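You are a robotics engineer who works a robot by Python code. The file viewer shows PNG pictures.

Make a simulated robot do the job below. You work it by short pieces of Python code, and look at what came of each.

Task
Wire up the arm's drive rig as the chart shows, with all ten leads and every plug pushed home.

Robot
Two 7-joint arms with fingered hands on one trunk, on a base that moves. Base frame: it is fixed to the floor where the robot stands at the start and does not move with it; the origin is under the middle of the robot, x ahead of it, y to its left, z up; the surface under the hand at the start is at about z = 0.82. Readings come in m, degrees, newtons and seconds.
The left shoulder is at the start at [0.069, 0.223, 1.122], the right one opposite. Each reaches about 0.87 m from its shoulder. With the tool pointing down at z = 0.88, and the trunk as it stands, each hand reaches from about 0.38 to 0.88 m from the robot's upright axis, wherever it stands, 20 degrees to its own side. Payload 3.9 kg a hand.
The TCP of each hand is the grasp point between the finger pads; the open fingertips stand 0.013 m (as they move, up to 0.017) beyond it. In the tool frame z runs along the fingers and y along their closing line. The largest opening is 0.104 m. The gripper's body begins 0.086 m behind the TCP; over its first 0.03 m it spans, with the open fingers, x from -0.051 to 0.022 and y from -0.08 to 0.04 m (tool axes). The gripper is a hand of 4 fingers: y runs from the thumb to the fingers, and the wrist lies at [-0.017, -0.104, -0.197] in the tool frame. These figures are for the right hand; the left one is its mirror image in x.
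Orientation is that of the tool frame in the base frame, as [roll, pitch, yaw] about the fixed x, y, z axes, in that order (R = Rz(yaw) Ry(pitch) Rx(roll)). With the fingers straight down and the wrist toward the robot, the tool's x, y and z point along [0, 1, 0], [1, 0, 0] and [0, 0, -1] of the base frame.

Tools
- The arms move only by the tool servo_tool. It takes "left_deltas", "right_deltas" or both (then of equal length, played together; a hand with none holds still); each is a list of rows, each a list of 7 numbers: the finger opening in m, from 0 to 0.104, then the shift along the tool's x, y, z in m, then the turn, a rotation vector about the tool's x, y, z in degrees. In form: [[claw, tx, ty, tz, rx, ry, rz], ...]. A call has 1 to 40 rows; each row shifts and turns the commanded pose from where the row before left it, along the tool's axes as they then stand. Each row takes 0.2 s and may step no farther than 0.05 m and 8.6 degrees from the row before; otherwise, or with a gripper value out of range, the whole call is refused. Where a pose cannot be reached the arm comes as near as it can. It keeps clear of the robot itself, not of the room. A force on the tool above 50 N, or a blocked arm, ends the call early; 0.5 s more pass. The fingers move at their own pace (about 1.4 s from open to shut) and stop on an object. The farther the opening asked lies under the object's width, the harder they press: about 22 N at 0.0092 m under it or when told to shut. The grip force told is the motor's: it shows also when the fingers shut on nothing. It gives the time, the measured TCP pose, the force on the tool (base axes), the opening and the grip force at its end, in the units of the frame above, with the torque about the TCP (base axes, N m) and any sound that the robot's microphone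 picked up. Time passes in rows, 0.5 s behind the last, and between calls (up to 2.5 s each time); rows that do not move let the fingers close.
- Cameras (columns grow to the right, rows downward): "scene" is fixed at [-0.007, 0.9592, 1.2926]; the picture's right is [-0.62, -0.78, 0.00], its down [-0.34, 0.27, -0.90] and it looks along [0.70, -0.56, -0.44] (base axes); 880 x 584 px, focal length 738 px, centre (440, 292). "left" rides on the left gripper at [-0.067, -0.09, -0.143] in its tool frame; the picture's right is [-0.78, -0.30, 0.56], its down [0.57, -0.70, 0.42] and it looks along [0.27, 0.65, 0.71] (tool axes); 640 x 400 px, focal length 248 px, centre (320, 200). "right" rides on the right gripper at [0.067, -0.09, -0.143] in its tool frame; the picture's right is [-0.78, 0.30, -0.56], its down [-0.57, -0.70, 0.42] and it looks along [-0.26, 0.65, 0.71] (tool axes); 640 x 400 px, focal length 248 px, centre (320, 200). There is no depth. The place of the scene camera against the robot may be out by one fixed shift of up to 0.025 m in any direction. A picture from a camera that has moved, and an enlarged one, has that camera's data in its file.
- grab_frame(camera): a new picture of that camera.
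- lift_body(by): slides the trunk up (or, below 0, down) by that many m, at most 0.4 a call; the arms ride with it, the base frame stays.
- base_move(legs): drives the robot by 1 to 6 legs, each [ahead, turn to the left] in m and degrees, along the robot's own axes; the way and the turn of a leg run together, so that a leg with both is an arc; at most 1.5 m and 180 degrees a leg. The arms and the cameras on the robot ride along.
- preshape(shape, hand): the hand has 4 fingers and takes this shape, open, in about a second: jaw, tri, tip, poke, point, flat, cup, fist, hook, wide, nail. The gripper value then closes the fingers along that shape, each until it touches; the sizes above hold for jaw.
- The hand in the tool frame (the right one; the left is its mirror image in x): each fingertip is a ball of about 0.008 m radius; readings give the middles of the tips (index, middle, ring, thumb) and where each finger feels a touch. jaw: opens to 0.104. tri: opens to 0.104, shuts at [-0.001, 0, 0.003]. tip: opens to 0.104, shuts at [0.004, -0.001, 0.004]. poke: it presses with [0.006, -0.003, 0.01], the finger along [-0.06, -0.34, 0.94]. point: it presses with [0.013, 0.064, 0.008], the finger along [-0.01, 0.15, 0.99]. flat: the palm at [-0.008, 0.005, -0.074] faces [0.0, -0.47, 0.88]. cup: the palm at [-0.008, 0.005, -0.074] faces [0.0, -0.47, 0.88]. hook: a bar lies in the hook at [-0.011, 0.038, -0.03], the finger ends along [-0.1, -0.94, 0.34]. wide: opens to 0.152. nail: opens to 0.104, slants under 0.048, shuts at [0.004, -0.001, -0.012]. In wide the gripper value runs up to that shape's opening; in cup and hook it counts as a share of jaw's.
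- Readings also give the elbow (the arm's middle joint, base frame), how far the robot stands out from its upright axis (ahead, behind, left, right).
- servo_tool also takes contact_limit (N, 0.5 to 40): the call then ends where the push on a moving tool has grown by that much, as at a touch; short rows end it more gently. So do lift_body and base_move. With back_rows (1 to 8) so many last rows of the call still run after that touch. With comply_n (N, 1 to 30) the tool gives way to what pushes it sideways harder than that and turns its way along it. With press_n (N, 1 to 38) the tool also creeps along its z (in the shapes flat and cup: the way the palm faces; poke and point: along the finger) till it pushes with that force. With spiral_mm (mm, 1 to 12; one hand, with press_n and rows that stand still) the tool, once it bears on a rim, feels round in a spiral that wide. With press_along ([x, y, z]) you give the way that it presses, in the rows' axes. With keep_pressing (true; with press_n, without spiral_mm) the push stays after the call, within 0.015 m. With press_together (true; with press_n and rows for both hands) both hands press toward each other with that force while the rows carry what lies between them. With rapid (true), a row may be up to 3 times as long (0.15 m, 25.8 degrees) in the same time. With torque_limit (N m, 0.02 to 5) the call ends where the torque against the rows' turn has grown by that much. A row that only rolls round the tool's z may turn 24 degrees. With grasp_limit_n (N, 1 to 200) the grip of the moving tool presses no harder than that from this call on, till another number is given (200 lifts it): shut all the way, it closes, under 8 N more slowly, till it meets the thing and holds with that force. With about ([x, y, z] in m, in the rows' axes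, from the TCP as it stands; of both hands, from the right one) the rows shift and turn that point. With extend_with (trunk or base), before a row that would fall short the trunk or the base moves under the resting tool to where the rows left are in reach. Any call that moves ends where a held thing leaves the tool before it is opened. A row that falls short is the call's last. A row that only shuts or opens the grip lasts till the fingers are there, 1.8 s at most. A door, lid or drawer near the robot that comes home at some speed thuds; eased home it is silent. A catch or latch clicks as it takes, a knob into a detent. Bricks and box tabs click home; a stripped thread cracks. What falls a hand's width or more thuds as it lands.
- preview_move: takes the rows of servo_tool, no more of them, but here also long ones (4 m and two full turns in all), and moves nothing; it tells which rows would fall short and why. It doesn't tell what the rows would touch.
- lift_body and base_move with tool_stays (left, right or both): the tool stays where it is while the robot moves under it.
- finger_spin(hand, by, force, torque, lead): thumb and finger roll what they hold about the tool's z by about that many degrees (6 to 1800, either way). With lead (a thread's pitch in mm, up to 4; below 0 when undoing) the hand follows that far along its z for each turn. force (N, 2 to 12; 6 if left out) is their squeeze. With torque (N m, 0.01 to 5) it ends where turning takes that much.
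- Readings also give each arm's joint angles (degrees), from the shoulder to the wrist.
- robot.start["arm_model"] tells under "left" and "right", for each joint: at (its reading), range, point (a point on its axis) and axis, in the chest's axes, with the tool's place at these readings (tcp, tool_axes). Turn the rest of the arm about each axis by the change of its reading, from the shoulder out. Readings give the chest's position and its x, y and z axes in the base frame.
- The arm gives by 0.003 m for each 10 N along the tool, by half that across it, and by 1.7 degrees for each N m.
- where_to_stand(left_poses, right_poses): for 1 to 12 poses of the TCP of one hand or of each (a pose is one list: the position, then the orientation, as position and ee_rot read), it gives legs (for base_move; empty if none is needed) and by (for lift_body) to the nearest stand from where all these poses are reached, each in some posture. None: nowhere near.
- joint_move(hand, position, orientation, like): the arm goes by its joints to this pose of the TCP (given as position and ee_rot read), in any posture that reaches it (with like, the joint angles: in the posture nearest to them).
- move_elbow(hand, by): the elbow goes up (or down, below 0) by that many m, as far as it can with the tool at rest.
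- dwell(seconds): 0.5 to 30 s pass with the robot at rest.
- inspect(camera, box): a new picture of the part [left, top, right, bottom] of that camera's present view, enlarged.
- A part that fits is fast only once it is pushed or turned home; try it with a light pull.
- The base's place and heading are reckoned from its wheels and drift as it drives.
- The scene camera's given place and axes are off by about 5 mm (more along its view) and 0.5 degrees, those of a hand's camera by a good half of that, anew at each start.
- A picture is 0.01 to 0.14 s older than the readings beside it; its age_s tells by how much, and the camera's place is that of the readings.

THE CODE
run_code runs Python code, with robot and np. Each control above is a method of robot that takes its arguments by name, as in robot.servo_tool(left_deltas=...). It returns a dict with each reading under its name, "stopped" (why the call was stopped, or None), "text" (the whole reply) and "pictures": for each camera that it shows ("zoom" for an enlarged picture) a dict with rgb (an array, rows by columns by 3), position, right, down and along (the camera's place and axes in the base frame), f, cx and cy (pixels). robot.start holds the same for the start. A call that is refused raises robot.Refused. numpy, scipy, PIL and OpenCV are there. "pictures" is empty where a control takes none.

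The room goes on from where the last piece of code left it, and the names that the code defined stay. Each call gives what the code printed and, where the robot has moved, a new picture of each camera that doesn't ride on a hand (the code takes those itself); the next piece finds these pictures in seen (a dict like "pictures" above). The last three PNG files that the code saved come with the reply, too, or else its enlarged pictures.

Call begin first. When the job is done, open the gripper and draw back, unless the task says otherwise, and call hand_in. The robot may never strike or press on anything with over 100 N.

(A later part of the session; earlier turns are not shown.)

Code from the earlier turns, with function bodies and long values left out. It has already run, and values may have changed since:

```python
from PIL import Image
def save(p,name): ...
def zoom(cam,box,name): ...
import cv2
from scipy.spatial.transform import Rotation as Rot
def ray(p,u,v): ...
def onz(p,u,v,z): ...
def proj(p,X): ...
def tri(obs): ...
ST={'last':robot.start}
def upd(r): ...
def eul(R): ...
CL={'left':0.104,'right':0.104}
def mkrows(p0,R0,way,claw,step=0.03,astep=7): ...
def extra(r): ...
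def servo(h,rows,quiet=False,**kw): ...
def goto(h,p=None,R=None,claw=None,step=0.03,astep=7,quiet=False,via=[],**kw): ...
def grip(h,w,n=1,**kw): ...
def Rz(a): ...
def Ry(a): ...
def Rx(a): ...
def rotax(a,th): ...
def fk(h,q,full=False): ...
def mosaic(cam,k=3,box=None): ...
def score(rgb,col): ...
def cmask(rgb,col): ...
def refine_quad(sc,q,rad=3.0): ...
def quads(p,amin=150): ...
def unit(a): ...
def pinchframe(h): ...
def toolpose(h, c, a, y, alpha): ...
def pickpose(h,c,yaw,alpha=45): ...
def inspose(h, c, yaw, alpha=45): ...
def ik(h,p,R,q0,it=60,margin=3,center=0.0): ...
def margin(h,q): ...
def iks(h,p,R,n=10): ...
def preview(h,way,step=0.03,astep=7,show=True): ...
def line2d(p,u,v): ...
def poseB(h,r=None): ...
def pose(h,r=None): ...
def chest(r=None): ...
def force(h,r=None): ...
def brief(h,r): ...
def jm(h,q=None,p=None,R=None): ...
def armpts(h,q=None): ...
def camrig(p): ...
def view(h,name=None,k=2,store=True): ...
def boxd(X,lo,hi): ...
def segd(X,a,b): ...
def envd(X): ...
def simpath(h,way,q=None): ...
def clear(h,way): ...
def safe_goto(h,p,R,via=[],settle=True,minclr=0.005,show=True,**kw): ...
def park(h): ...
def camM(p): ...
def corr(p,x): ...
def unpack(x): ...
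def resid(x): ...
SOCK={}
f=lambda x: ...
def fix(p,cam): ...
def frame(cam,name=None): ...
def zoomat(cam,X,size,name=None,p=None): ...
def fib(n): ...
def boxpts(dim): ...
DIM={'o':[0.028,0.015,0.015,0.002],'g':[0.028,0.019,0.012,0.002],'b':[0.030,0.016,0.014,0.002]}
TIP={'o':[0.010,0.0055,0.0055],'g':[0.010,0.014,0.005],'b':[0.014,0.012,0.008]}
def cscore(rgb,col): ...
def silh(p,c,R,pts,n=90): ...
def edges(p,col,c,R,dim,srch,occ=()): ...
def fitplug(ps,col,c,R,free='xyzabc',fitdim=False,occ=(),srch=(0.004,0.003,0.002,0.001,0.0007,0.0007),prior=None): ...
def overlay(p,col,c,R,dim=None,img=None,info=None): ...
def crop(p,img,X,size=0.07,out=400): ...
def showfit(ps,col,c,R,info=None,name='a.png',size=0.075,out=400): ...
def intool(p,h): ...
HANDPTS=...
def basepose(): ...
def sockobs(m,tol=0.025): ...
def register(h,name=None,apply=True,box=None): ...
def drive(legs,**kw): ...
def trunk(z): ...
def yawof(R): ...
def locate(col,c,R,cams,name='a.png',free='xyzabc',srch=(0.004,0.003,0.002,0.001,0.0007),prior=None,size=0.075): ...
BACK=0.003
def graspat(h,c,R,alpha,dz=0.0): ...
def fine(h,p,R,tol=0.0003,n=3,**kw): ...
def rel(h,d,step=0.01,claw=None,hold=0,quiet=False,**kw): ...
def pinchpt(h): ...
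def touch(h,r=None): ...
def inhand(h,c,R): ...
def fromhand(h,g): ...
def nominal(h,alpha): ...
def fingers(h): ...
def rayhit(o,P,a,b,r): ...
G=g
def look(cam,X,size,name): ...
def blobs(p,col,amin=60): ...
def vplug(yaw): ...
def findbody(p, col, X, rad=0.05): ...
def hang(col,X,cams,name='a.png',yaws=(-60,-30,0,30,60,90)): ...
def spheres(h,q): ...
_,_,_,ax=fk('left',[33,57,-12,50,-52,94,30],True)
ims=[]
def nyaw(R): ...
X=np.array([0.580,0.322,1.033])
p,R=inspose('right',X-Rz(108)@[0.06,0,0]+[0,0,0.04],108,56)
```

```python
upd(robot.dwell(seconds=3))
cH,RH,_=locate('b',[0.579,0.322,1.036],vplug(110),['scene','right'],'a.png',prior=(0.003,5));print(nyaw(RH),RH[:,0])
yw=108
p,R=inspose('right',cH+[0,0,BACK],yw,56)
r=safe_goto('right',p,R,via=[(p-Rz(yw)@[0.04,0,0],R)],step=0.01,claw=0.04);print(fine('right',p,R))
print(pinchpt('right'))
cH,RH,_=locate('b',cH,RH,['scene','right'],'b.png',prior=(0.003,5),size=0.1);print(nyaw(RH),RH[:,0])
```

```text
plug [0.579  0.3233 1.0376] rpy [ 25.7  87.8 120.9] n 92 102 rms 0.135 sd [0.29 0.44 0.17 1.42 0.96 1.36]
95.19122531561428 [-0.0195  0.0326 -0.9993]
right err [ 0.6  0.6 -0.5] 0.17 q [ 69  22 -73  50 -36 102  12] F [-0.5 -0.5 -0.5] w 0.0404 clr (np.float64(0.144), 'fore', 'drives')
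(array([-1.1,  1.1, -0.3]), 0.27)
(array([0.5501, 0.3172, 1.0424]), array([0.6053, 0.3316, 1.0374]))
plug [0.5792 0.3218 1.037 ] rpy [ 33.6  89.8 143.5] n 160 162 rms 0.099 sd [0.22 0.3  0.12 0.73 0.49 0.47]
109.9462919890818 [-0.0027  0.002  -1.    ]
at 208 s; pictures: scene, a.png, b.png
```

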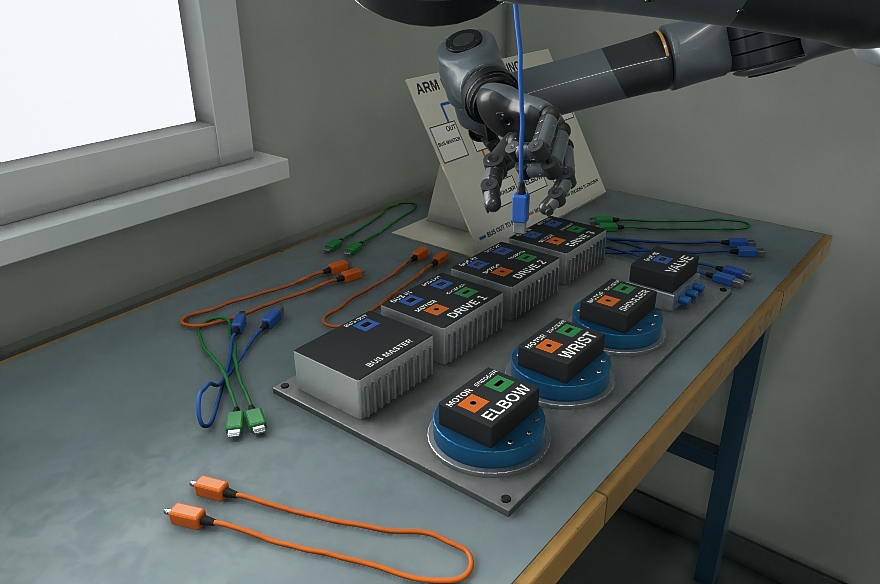

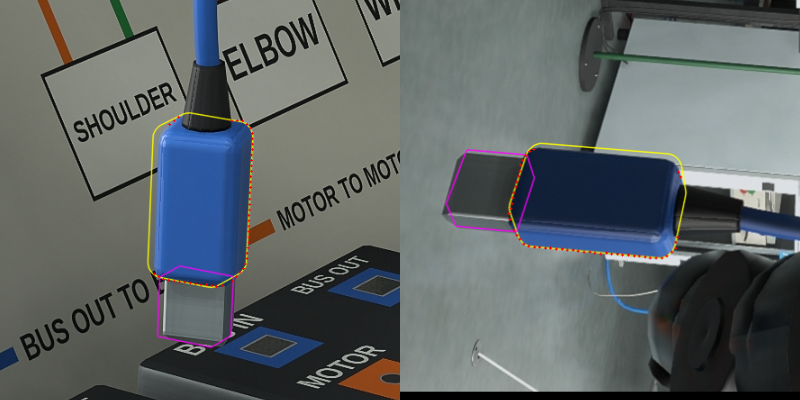

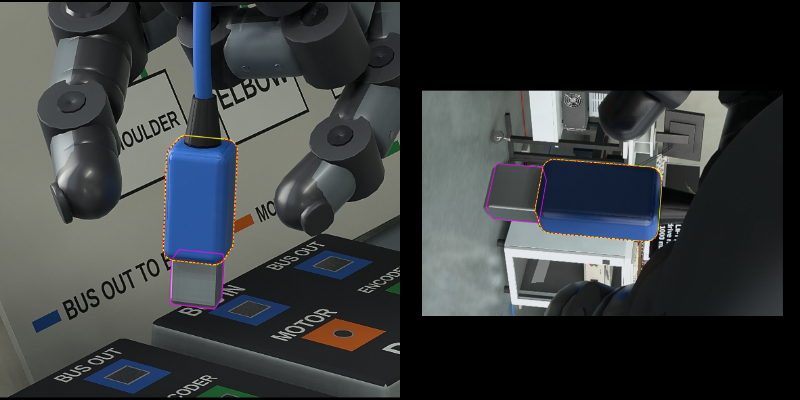

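```python
def pinchframe(h):
    s=1 if h=='right' else -1
    y=unit([s*0.29,0.957,0.005]);z=unit(np.array([0,0,1.])-y*y[2]);x=np.cross(y,z)
    return np.array([s*0.0038,-0.0012,0.0032]),np.array([x,y,z]).T
p,R=inspose('right',cH+[0,0,BACK],110,56);print(fine('right',p,R))
grip('right',0.02);r=grip('right',0.0,2,grasp_limit_n=200);print(r['right_fingertips'])
cH,RH,_=locate('b',cH,RH,['scene','right'],'a.png',prior=(0.003,5),size=0.08);print(nyaw(RH),RH[:,0])
GH={'left':G,'right':inhand('right',cH,RH)};print(GH['right'][0])
```

```text
(array([ 0.1,  2.3, -1. ]), 0.29)
right p [0.5796 0.3235 1.0441] F [-0.   0.1  0. ] w 0.0192 g 0.1 stop None {'left_touch': [[-0.0054, 0.0075, 0.0035], None, None, [-0.0021, -0.0091, 0.0034]]}
right p [0.5795 0.3235 1.0441] F [ 0.1 -0.1  0.1] w 0.0087 g 21.7 stop None {'left_touch': [[-0.007, 0.007, 0.0038], None, None, [-0.002, -0.0089, 0.0034]], 'right_touch': [[0.0051, 0.0064, 0.0023], None, None, [-0.0045, -0.007, 0.0017]]}
[[0.0081, 0.0097, 0.0032], [-0.0106, -0.0032, -0.0543], [-0.0302, -0.0065, -0.062], [-0.0072, -0.0115, 0.0025]]
plug [0.5764 0.3261 1.0438] rpy [-113.    76.1    1.1] n 41 53 rms 0.167 sd [1.03 1.26 0.55 2.24 1.62 1.43]
113.42938706217059 [ 0.2397  0.0045 -0.9708]
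[-0.001   0.0024  0.0031]
at 213 s; pictures: scene, a.png
```

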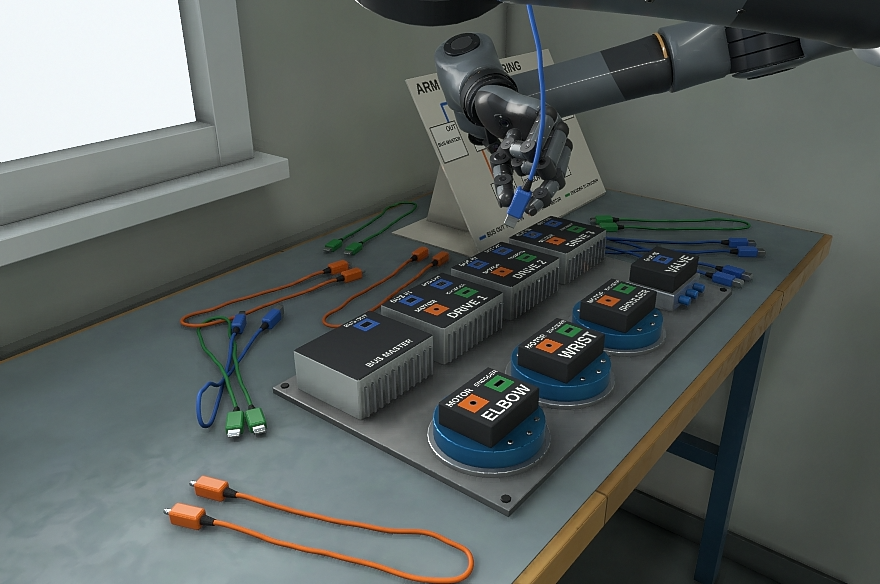

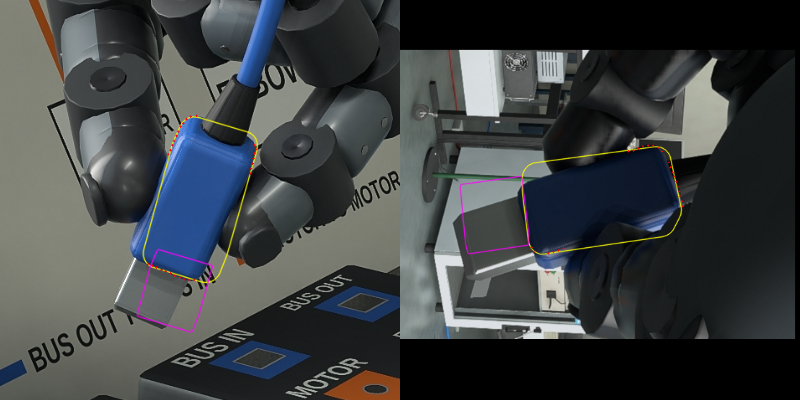

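```python
r=grip('right',0.0,3,grasp_limit_n=10);print(r['right_fingertips'],r['right_joint angles'])
def refit(h,col,c,R,cams,name='a.png',size=0.07):
    ps=[zoomat(k,c,147 if k=='scene' else 130) for k in cams];occ=fingers('left')+fingers('right');out=[]
    for rv in ([0,0,0],[0,0,12],[0,0,-12],[0,0,25],[0,0,-25],[0,15,0],[0,-15,0]):
        c1,R1,info=fitplug(ps,col,c,R@Rot.from_rotvec(rv,degrees=True).as_matrix(),'xyzabc',False,occ,(0.004,0.003,0.002,0.001,0.0007),(0.003,15))
        out.append((info['n']*(1-info['rms']),c1,R1,info))
    _,c,R,info=max(out,key=lambda o:o[0]);print('plug',c,'axis',R[:,0].round(3),'nyaw',round(nyaw(R),1),info['n'],info.get('of'),info['rms'],info.get('sd'))
    showfit(ps,col,c,R,info,name,size);return c,R
cH,RH=refit('right','b',cH,RH,['scene','right'])
```

```text
right p [0.5795 0.3235 1.0441] F [-0.1 -0.1 -0.1] w 0.0077 g 10.3 stop None {'left_touch': [[-0.006, 0.0078, 0.004], None, None, [-0.0018, -0.0083, 0.0033]], 'right_touch': [[0.0055, 0.008, 0.0031], None, None, [-0.0014, -0.0067, 0.0033]]}
[[0.0082, 0.0116, 0.0042], [-0.0114, -0.0026, -0.0572], [-0.03, -0.0047, -0.0644], [-0.0046, -0.0117, 0.0024]] [68.5, 20.5, -73.6, 48.2, -34.8, 102.8, 13.4]
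plug [0.5781 0.326  1.0426] axis [ 0.249  0.086 -0.965] nyaw 115.1 88 99 0.107 [0.24 0.32 0.14 0.75 0.53 0.62]
at 214 s; pictures: scene, a.png
```

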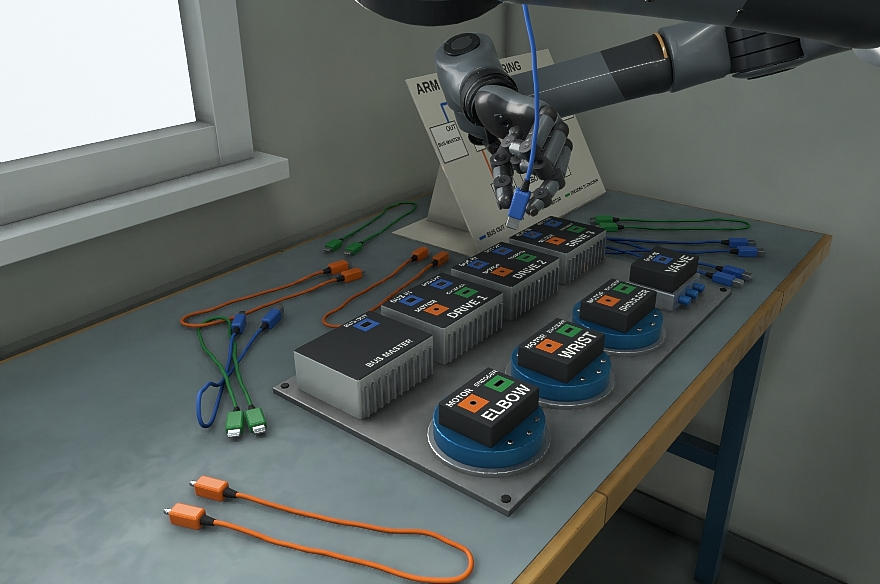

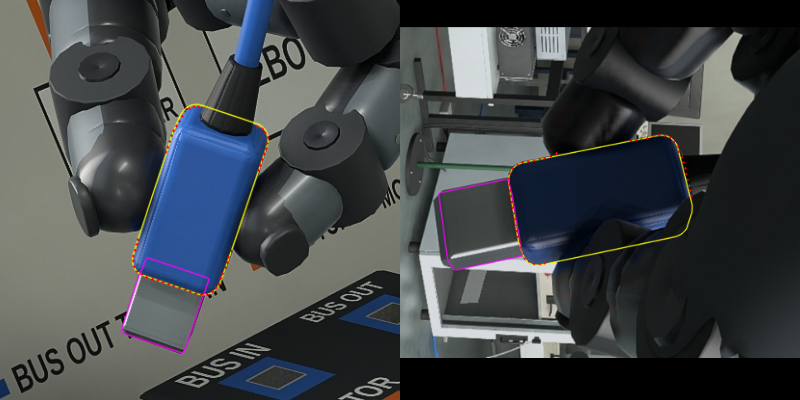

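```python
grip('right',0.03,2);upd(robot.dwell(seconds=4));print(ST['last']['right_fingertips'])
cH,RH,_=locate('b',[0.5792,0.3218,1.037],vplug(112),['scene','right'],'a.png',prior=(0.003,5),size=0.08);print(nyaw(RH),RH[:,0])
print(pinchpt('right'))
```

```text
right p [0.5796 0.3235 1.0441] F [ 0.1  0.1 -0.1] w 0.0299 g 0.0 stop None {'left_touch': [[-0.0059, 0.0068, 0.0036], None, None, [-0.0024, -0.009, 0.0029]]}
[[0.0081, 0.0224, 0.0042], [-0.0107, -0.0028, -0.0461], [-0.03, -0.0069, -0.054], [0.0003, -0.0241, 0.0029]]
plug [0.5782 0.3235 1.0384] rpy [ 162.4   85.7 -101. ] n 167 169 rms 0.119 sd [0.22 0.3  0.12 0.64 0.47 0.86]
96.6290316196768 [-0.0142 -0.0729 -0.9972]
(array([0.5561, 0.3179, 1.0409]), array([0.6016, 0.3298, 1.0363]))
at 219 s; pictures: scene, a.png
```

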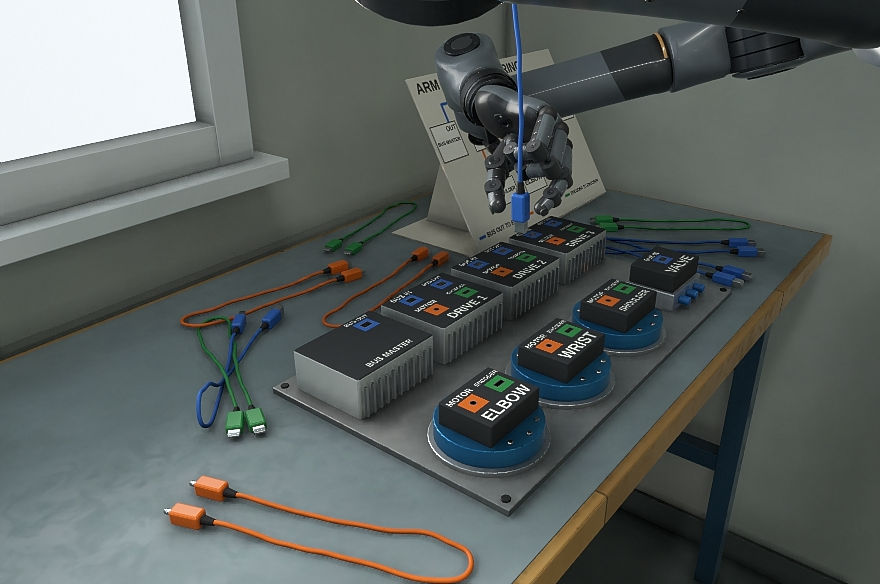

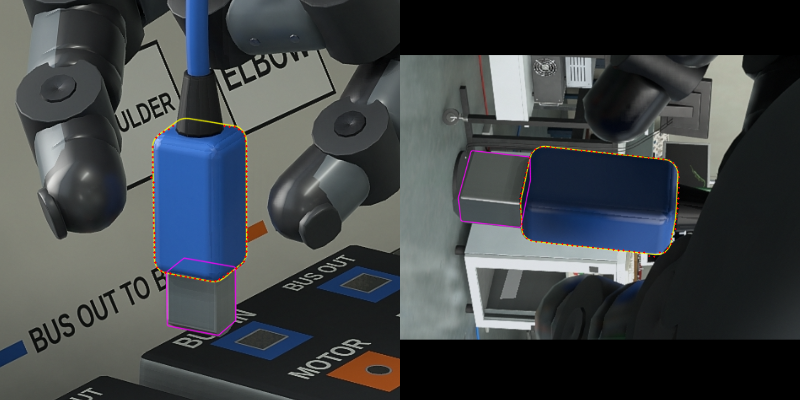

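```python
p,R=inspose('right',cH+[0,-0.0005,BACK],99,57);print(fine('right',p,R));print(pinchpt('right'))
r=grip('right',0.0,3,grasp_limit_n=7);print(r['right_fingertips'],r['right_joint angles'])
cH,RH=refit('right','b',cH,RH,['scene','right'])
GH['right']=inhand('right',cH,RH)
```

```text
(array([-0.7, -0.5, -0. ]), 0.47)
(array([0.5536, 0.321 , 1.0433]), array([0.6004, 0.3242, 1.0386]))
right p [0.5778 0.3219 1.0466] F [-0.   0.2  0.1] w 0.0116 g 6.8 stop None {'left_touch': [[-0.0063, 0.0072, 0.004], None, None, [-0.002, -0.0089, 0.0027]], 'right_touch': [[0.0064, 0.0066, 0.0043], None, None, [0.0006, -0.0105, 0.0029]]}
[[0.0076, 0.0105, 0.0032], [-0.0108, -0.0031, -0.0529], [-0.03, -0.0067, -0.0606], [-0.0011, -0.0162, 0.0032]] [62.6, 28.6, -69.6, 62.5, -34.8, 89.6, 19.8]
plug [0.5808 0.3223 1.0383] axis [ 0.081 -0.034 -0.996] nyaw 100.2 89 99 0.151 [0.28 0.41 0.13 0.9  0.48 1.09]
at 223 s; pictures: scene, a.png
```

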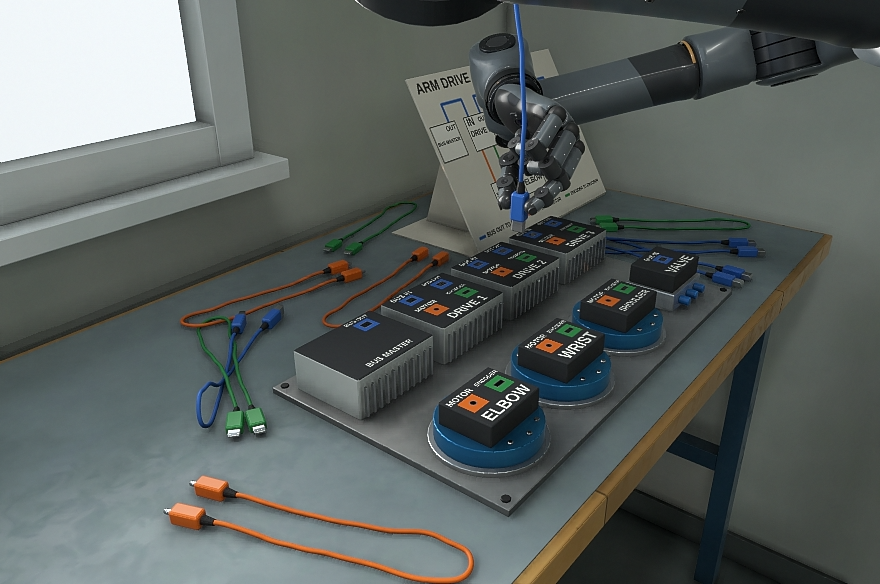

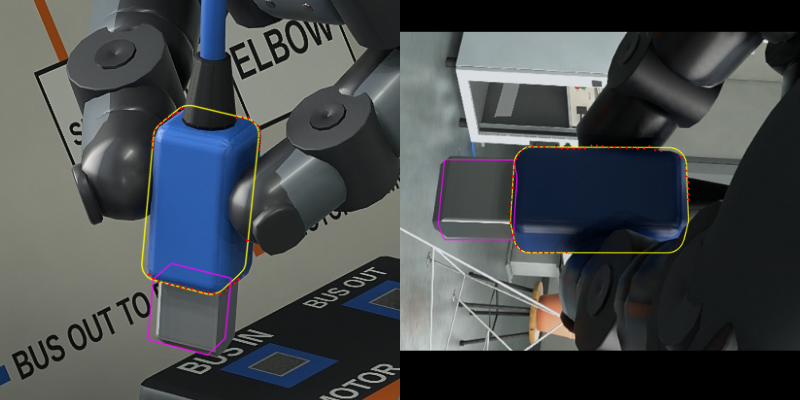

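```python
def plugpose(h,c,Rp):
    g=GH[h];R=Rp@g[1].T;return np.array(c)-R@g[0],R
def vertical(h,yaw=0):
    # the upright plug attitude, of the two symmetric ones, that has the fingers pointing along yaw
    best=None
    for y in (yaw,yaw+180):
        Rp=vplug(y);R=Rp@GH[h][1].T;s=R[:,2]@(Rz(yaw)@[1,0,0])
        if best is None or s>best[0]: best=(s,Rp)
    return best[1]
def above(h,n,col,gap,yaw=0):
    return plugpose(h,SOCK[n]+[0,0,gap+TIP[col][0]+DIM[col][0]/2],vertical(h,yaw))
GH['right']=(GH['right'][0],nominal('right',57)[1]);GH['right']=(np.array([0.0063,-0.0022,0.0048]),GH['right'][1])
ok=safe_goto('left',*inspose('left',[0.66,0.37,1.39],-50,56),step=0.015)
ok=ok and safe_goto('right',*plugpose('right',[0.66,0.31,1.0],vertical('right')),step=0.015)
ok=ok and safe_goto('left',*inspose('left',[0.78,0.42,1.28],-30,56),step=0.015)
ok=ok and safe_goto('right',*above('right','D1_in','b',0.015),step=0.015)
print(armpts('right')[3:])
cH,RH=refit('right','b',*fromhand('right',GH['right']),['scene','right'])
```

```text
left err [ 1.4 -1.9 -0.8] 0.3 q [ 61  71 -26  84 -36  76  71] F [ 0.1 -0.1 -0.2] w 0.0107 clr (np.float64(0.286), 'elbow', 'pole')
right err [0.5 0.4 1.2] 0.37 q [ 69  44 -99 111 -26 -46  54] F [ 0.1  0.2 -0.2] w 0.012 clr (np.float64(0.101), 'fore', 'motors')
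left err [-0.7  1.9  1.1] 0.13 q [ 52  68 -31  77 -44  61  65] F [-0.3  0.3 -0.5] w 0.0089 clr (np.float64(0.247), 'mcp', 'other rmcp')
right err [-1.6  1.1 -1.5] 0.41 q [ 62  34 -95  84 -40 -31  65] F [-0.1  0.3 -0.3] w 0.012 clr (np.float64(0.026), 'cam', 'motors')
[[ 0.4382 -0.0827  1.1606]
 [ 0.4969 -0.0114  1.0956]
 [ 0.5633  0.2084  1.0262]
 [ 0.6051  0.2404  1.0102]]
plug [0.7351 0.314  0.9223] axis [-0.099 -0.047 -0.994] nyaw -178.5 65 79 0.114 [0.22 0.15 0.16 0.31 0.46 1.21]
at 237 s; pictures: scene, a.png
```

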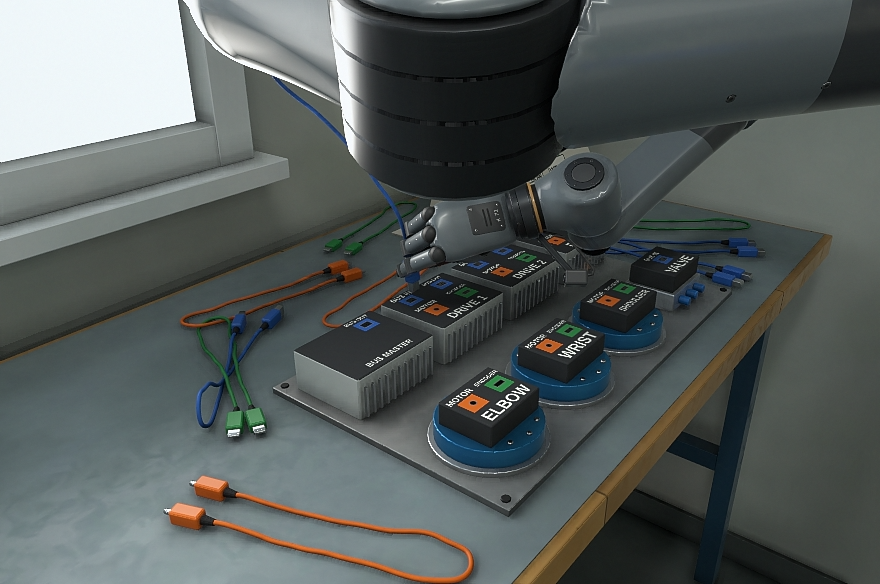

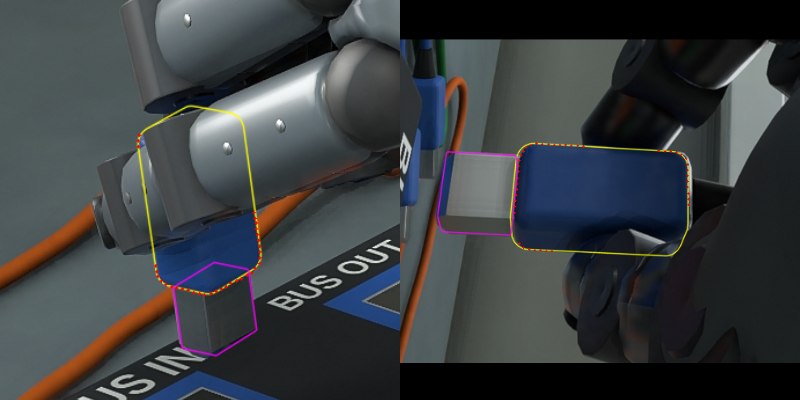

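```python
def clr_now(h,k=4):
    out=[]
    for n,X,r in spheres(h,ST['last'][h+'_joint angles']):
        e=envd(X);kk=min(e,key=e.get);out.append((round(e[kk]-r,3),n,kk))
    print(sorted(out)[:k])
clr_now('right');print(ST['last']['left_fingertips'],ST['last']['left_grasp_force'])
GH['right']=inhand('right',cH,RH)
r=grip('left',0.0,2,grasp_limit_n=7);print(r['left_fingertips'])
c,R=refit('left','b',*fromhand('left',GH['left']),['left'],'b.png');g=inhand('left',c,R);print(g[0],GH['left'][0],Rot.from_matrix(GH['left'][1].T@g[1]).as_rotvec(degrees=True))
look('scene',pose('right')[0]+[-0.12,-0.05,0.03],260,'c.png');
```

```text
[(np.float64(0.027), 'cam', 'motors'), (np.float64(0.043), 'fore', 'motors'), (np.float64(0.049), 'thumb', 'drives'), (np.float64(0.067), 'palm', 'drives')]
[[-0.0075, 0.0105, 0.0039], [0.0114, -0.0016, -0.0572], [0.0293, -0.0032, -0.0653], [0.0, -0.0152, 0.003]] 9.6
left p [0.7789 0.4221 1.2862] F [-0.2 -0.1 -0.1] w 0.0107 g 3.7 stop None {'left_touch': [[-0.0071, 0.0068, 0.0046], None, None, [-0.002, -0.0088, 0.0023]], 'right_touch': [[0.0055, 0.0062, 0.0049], None, None, [0.0018, -0.0092, 0.003]]}
[[-0.0078, 0.0121, 0.0035], [0.0114, -0.0032, -0.0563], [0.0301, -0.0045, -0.0638], [-0.0017, -0.0142, 0.0025]]
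plug [0.7834 0.4159 1.2759] axis [-0.149  0.053 -0.987] nyaw -146.5 44 46 0.086 [1.39 1.93 0.39 0.89 0.68 0.56]
[-0.0054  0.0015  0.0116] [-0.0051 -0.0023  0.0091] [-59.5464  -8.9465  -2.5703]
at 238 s; pictures: scene, b.png, c.png
```

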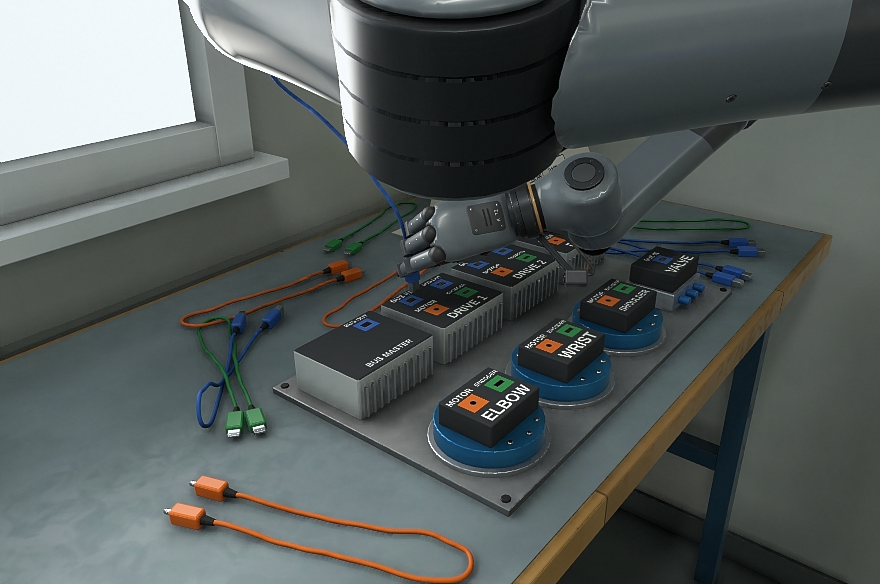

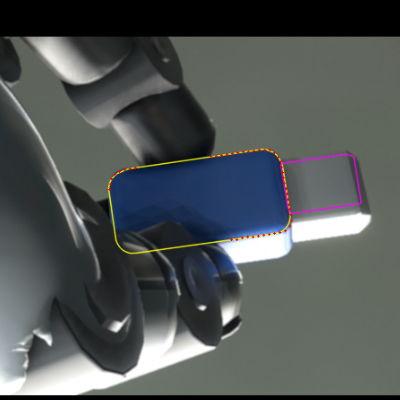

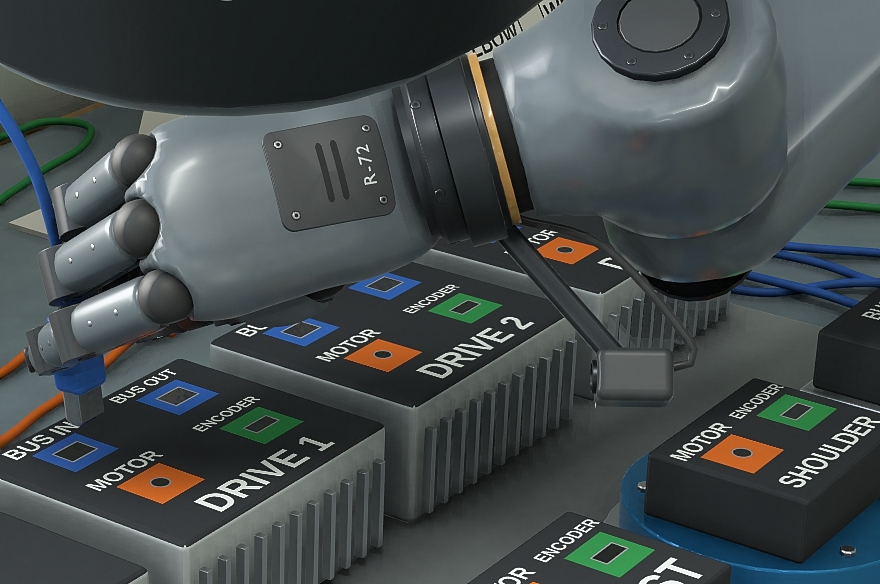

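```python
r=grip('left',0.0,2,grasp_limit_n=14);print(r['left_fingertips'])
def tippt(col,c,R): return c+R[:,0]*(DIM[col][0]/2+TIP[col][0])
def aim(h,col,n,gap,keep=1.0,yaw=0):
    # tool pose with the plug's tip over socket n; the pitch about the pinch line is kept by the share keep
    c,R=fromhand(h,GH[h]);Rv=vertical(h,yaw);d=Rz(yaw)@[1,0,0]
    pit=np.arcsin(R[:,0]@d)*keep;Rp=Rot.from_rotvec(np.cross([0,0,-1.],d)*pit).as_matrix()@Rv
    cc_=SOCK[n]+[0,0,gap]-Rp[:,0]*(DIM[col][0]/2+TIP[col][0])
    return plugpose(h,cc_,Rp)
def sockline(p,img,n,col):
    t=TIP[col];w,d=t[1]/2,t[2]/2
    U=proj(p,SOCK[n]+np.array([[d,w,0],[d,-w,0],[-d,-w,0],[-d,w,0]]));cv2.polylines(img,[((U-0.5)*16).astype(np.int32)],True,(0,255,0),1,cv2.LINE_AA,4)
def check(h,col,n,cams,name='a.png',size=0.06,prior=(0.0015,4)):
    c,R=fromhand(h,GH[h]);ps=[zoomat(k,c,147 if k=='scene' else 130) for k in cams];occ=fingers('left')+fingers('right')
    c,R,info=fitplug(ps,col,c,R,'xyzabc',False,occ,(0.002,0.0015,0.001,0.0007),prior)
    GH[h]=inhand(h,c,R);ims=[]
    for p in ps:
        im=overlay(p,col,c,R,info=info);sockline(p,im,n,col);ims.append(crop(p,im,c+R[:,0]*0.01,size,450))
    Image.fromarray(np.hstack(ims)).save(name)
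    print('tip-socket mm',((tippt(col,c,R)-SOCK[n])*1000).round(1),'axis',R[:,0].round(3),'nyaw',round(nyaw(R),1),info['n'],info.get('of'),info['rms'],info.get('sd'))
    return c,R,ps
print(fine('right',*aim('right','b','D1_in',0.003,0.8)))
c,R,ps=check('right','b','D1_in',['scene','right']);clr_now('right',2)
```

```text
left p [0.7789 0.4222 1.2862] F [ 0.3  0.1 -0.7] w 0.0123 g 6.5 stop None {'left_touch': [[-0.0062, 0.0052, 0.0044], None, None, [-0.0021, -0.0087, 0.0031]], 'right_touch': [[0.0064, 0.006, 0.0039], None, None, [0.0014, -0.0097, 0.0027]]}
[[-0.0075, 0.0102, 0.0035], [0.0111, -0.0025, -0.0557], [0.0295, -0.0038, -0.0636], [-0.0003, -0.0155, 0.0026]]
(array([ 0.4, -0.3,  0.5]), 0.17)
tip-socket mm [0.9 0.1 1.8] axis [-0.083  0.    -0.997] nyaw 179.6 76 80 0.124 [0.34 0.21 0.18 0.44 0.68 1.  ]
[(np.float64(0.008), 'cam', 'motors'), (np.float64(0.023), 'fore', 'motors')]
at 241 s; pictures: scene, a.png
```

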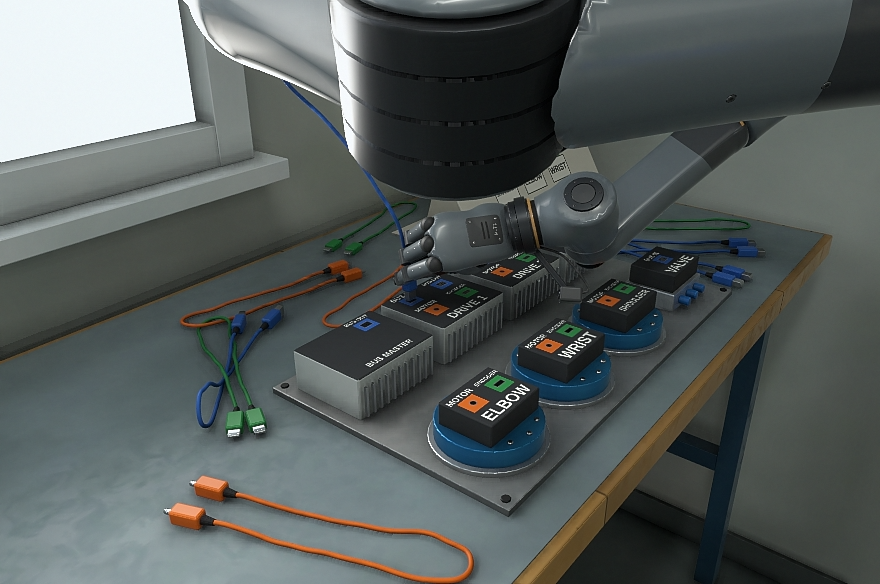

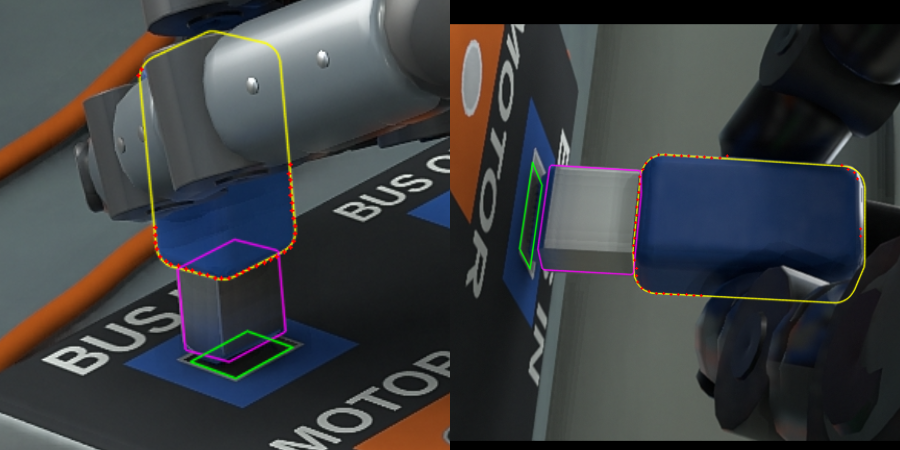

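```python
rel('right',[-0.0007,0,0],quiet=True)
r=rel('right',[-0.001,0,-0.012],step=0.001,contact_limit=4);print(r['right_fingertips'],r['right_torque'])
c,R,ps=check('right','b','D1_in',['scene','right'])
```

```text
right p [0.7388 0.3138 0.9123] F [-0.8  0.4  1.8] w 0.0127 g 6.9 stop stopped in row 9 (right hand): the force on the tool changed by as much as was asked; the commanded pose now lies on the row's line, as far along as the tool got {'left_touch': [[-0.0064, 0.0065, 0.0043], None, None, [-0.0015, -0.0088, 0.0028]], 'right_touch': [[0.0059, 0.0056, 0.004], None, None, [0.0011, -0.0093, 0.0034]], 'stopped in row 9 (right hand)': "the force on the tool changed by as much as was asked; the commanded pose now lies on the row's line, as far along as the tool got"}
[[0.0076, 0.0105, 0.0032], [-0.0117, -0.0015, -0.0566], [-0.0301, -0.0031, -0.0649], [-0.0012, -0.0148, 0.002]] [0.05, 0.01, 0.02]
tip-socket mm [-0.4  0.2 -1. ] axis [-0.056 -0.005 -0.998] nyaw 178.8 82 84 0.148 [0.32 0.17 0.17 0.36 0.64 1.11]
at 243 s; pictures: scene, a.png
```

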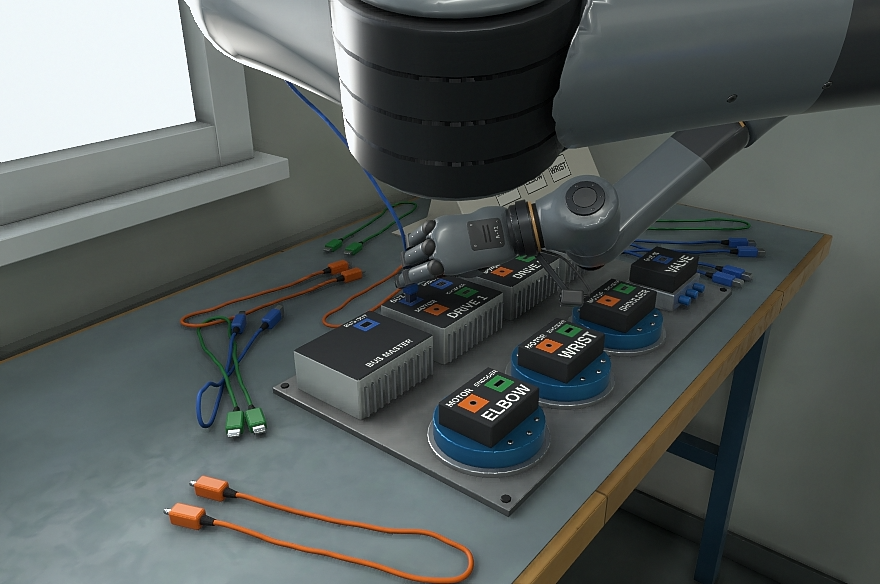

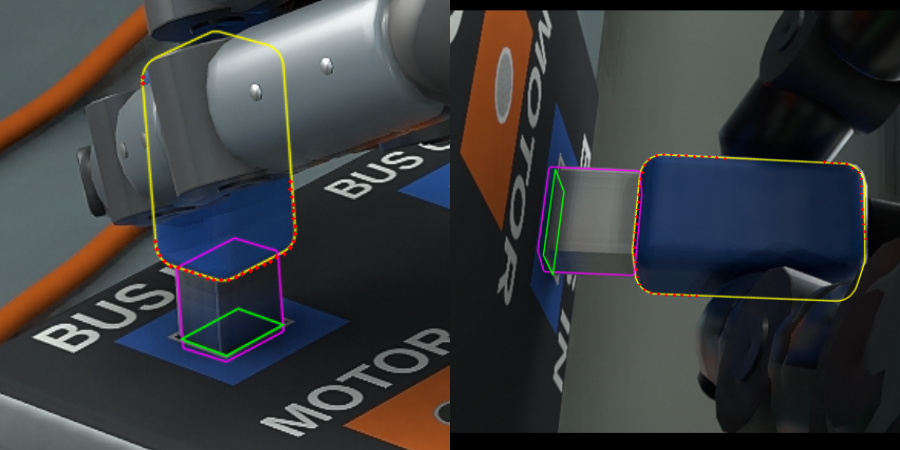

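```python
def press(h,n,spiral=None,rows=3,d=(0,0,-1),**kw):
    p0,R=pose(h);a=[float(x) for x in R.T@unit(d)]
    if spiral: kw['spiral_mm']=spiral
    r=servo(h,[[CL[h],0,0,0,0,0,0]]*rows,press_n=n,press_along=a,**kw)
    print('moved mm',((pose(h)[0]-p0)*1000).round(1),'tips',r[h+'_fingertips'][0],r[h+'_fingertips'][3],'t',r['t']);return r
r=press('right',6,2)
c,R,ps=check('right','b','D1_in',['scene','right'],prior=(0.003,6))
```

```text
right p [0.7379 0.3146 0.9084] F [ 0.3 -0.2  4.1] w 0.0117 g 7.1 stop stopped in row 3 (right hand): it sank and bears again, or is held from two sides; the commanded pose is now the measured one {'left_touch': [[-0.0056, 0.0063, 0.0038], None, None, [-0.0022, -0.0089, 0.0035]], 'right_touch': [[0.0061, 0.0057, 0.0044], None, None, [0.0015, -0.0092, 0.003]], 'the right tool went since the first touch': [-0.0013, 0.0005, -0.0044], 'stopped in row 3 (right hand)': 'it sank and bears again, or is held from two sides; the commanded pose is now the measured one'}
moved mm [-0.9  0.8 -3.9] tips [0.0076, 0.0105, 0.0032] [0.0007, -0.0138, 0.0032] t 250.7
tip-socket mm [-1.2  1.3 -6.8] axis [-0.038 -0.014 -0.999] nyaw -178.9 52 63 0.065 [0.27 0.21 0.15 0.46 0.61 0.97]
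at 251 s; pictures: scene, a.png
```

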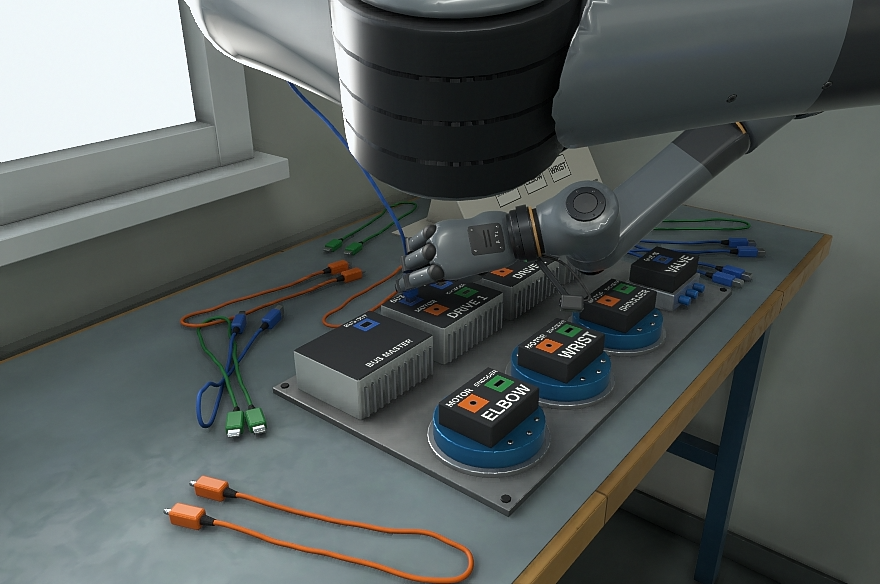

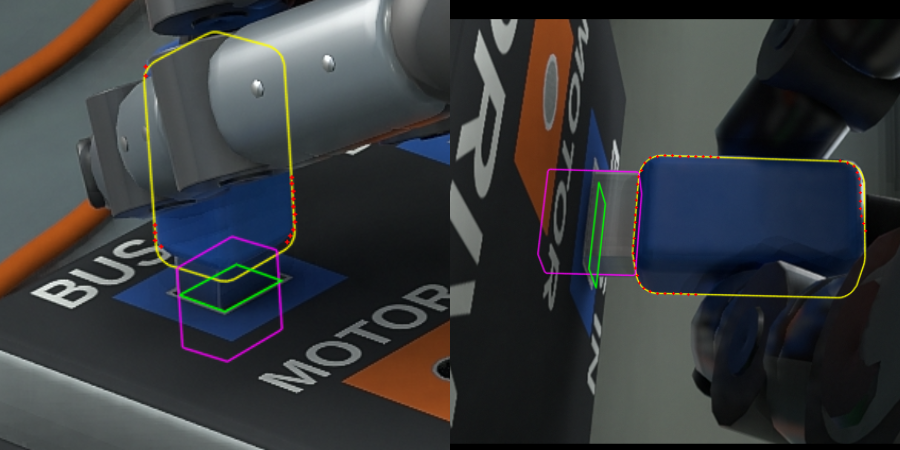

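```python
r=press('right',10,None,rows=10,grasp_limit_n=10)
c,R,ps=check('right','b','D1_in',['scene','right'],prior=(0.003,6));clr_now('right',2)
```

```text
right p [0.7378 0.3148 0.907 ] F [0.  0.3 8. ] w 0.0119 g 9.8 stop None {'left_touch': [[-0.006, 0.006, 0.0036], None, None, [-0.0017, -0.0092, 0.0029]], 'right_touch': [[0.0058, 0.0057, 0.0039], None, None, [0.0005, -0.0097, 0.0017]]}
moved mm [-0.   0.2 -1.4] tips [0.0076, 0.0105, 0.0032] [-0.0008, -0.015, 0.0029] t 252.9
tip-socket mm [ 0.1 -0.1 -6.8] axis [-0.044 -0.039 -0.998] nyaw -178.7 59 68 0.08 [0.18 0.14 0.13 0.28 0.38 1.01]
[(np.float64(-0.005), 'cam', 'motors'), (np.float64(0.011), 'fore', 'motors')]
at 253 s; pictures: scene, a.png
```

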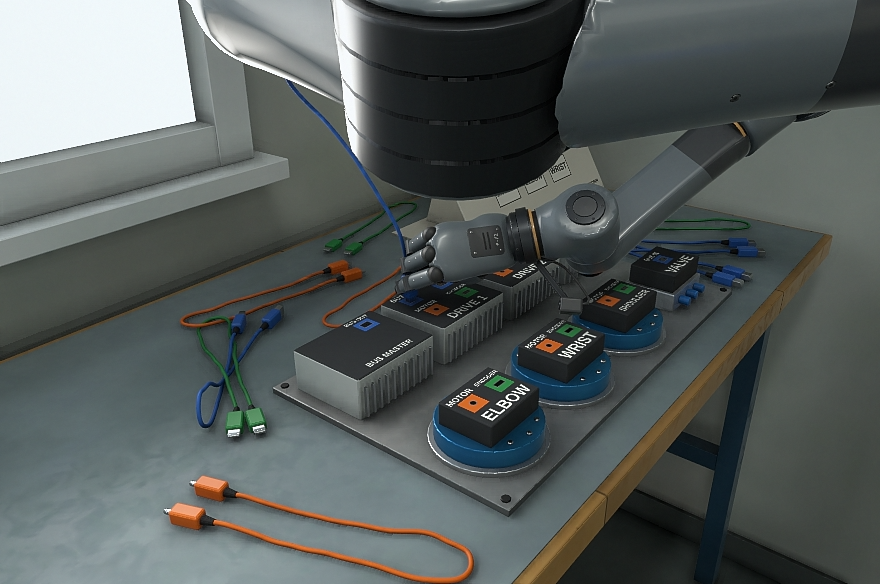

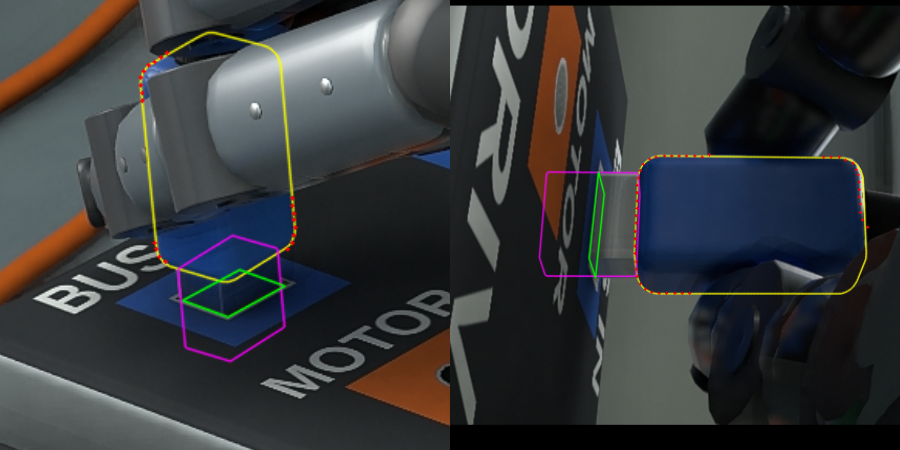

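```python
print(ST['last']['right_torque'])
r=press('right',16,None,rows=12,grasp_limit_n=20);print(r['right_torque'],r['text'][-300:])
c,R,ps=check('right','b','D1_in',['scene','right'],prior=(0.003,6));clr_now('right',2)
look('scene',pose('right')[0]+[-0.15,-0.07,0.0],150,'c.png');
```

```text
[-0.03, -0.02, 0.02]
right p [0.7378 0.3154 0.9036] F [ 0.1 -0.3 14.6] w 0.0102 g 20.1 stop None {'left_touch': [[-0.006, 0.0058, 0.0039], None, None, [-0.0015, -0.0094, 0.0017]], 'right_touch': [[0.0065, 0.0066, 0.0041], None, None, [0.0001, -0.0077, 0.0021]]}
moved mm [ 0.   0.6 -3.4] tips [0.0076, 0.0105, 0.0032] [-0.0019, -0.0132, 0.0012] t 255.8
[0.0, -0.01, 0.04] 's z of: [100.0, -70.0]
trunk travel left (down, up): [-0.718, 0.222]
robot x, y, heading: [0.0515, 0.2525, 11.6]
stands out: [0.68, 0.242, 0.527, 0.378]
chest position: [0.0506, 0.253, 1.2645]
chest axes: [[0.9793, 0.2023, 0.0019], [-0.2023, 0.9793, 0.0003], [-0.0018, -0.0007, 1.0]]
stops so far: 1
tip-socket mm [ -0.6   0.1 -10.3] axis [-0.034 -0.087 -0.996] nyaw -177.5 35 42 0.141 [0.3  0.23 0.3  0.63 0.78 1.14]
[(np.float64(-0.01), 'cam', 'motors'), (np.float64(0.007), 'fore', 'motors')]
at 256 s; pictures: scene, a.png, c.png
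```

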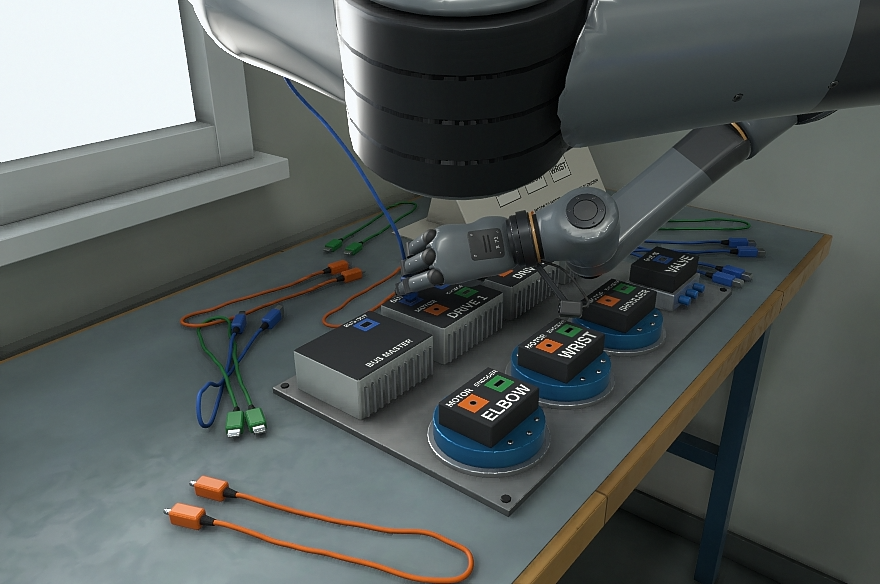

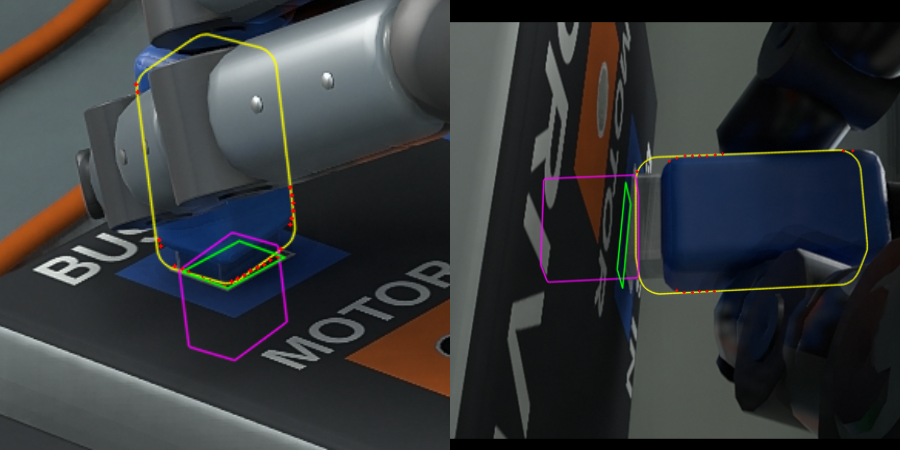

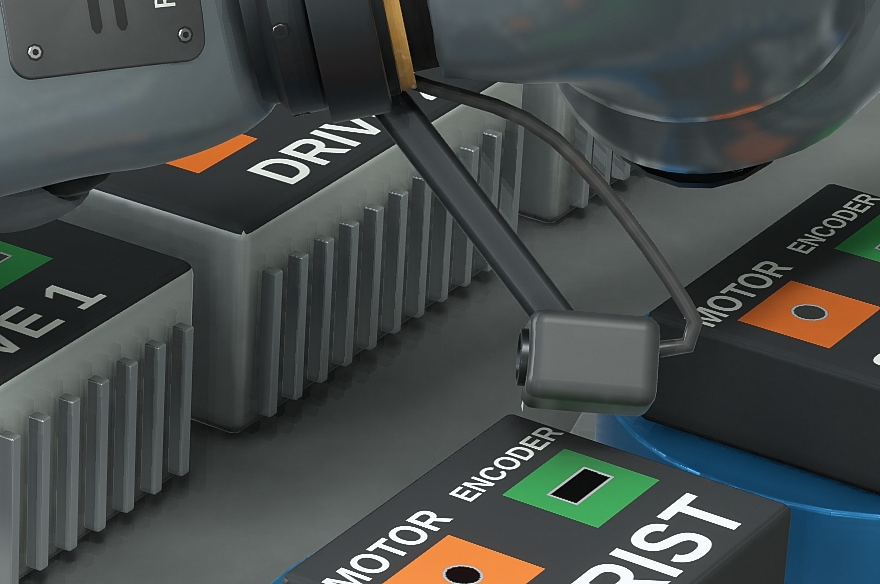

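```python
rel('right',[0,0,0.002],step=0.001,hold=1)
grip('right',0.024,2)
rel('right',[0,0,0.006],step=0.002,hold=1)
X=SOCK['D1_in']+[0,0,0.020]
c,R,info=locate('b',X,vertical('right'),['scene','right'],'a.png',prior=(0.003,6),size=0.06);print(R[:,0],tippt('b',c,R)-SOCK['D1_in'])
look('right',X,107,'b.png');
```

```text
right p [0.738  0.3143 0.9027] F [-0.2 -1.2 11.2] w 0.0102 g 19.6 stop None {'left_touch': [[-0.007, 0.0065, 0.0048], None, None, [-0.0018, -0.0078, 0.0031]], 'right_touch': [[0.0063, 0.0073, 0.0039], None, None, [0.0011, -0.0081, 0.0015]]}
right p [0.7383 0.313  0.9058] F [-0.4 -0.4  0.5] w 0.0246 g 0.1 stop None {'left_touch': [[-0.0065, 0.0065, 0.004], None, None, [-0.0017, -0.0082, 0.0031]]}
right p [0.7392 0.3125 0.903 ] F [-0.3  0.2  0.2] w 0.0246 g 0.0 stop None {'left_touch': [[-0.0069, 0.0062, 0.0036], None, None, [-0.0024, -0.0087, 0.0029]]}
plug [0.7376 0.314  0.8976] rpy [  42.    87.6 -136.6] n 76 85 rms 0.1 sd [0.56 0.22 0.29 0.47 1.1  0.7 ]
[-0.0305 -0.0289 -0.9991] [-0.0007  0.0002 -0.0094]
at 261 s; pictures: scene, a.png, b.png
```

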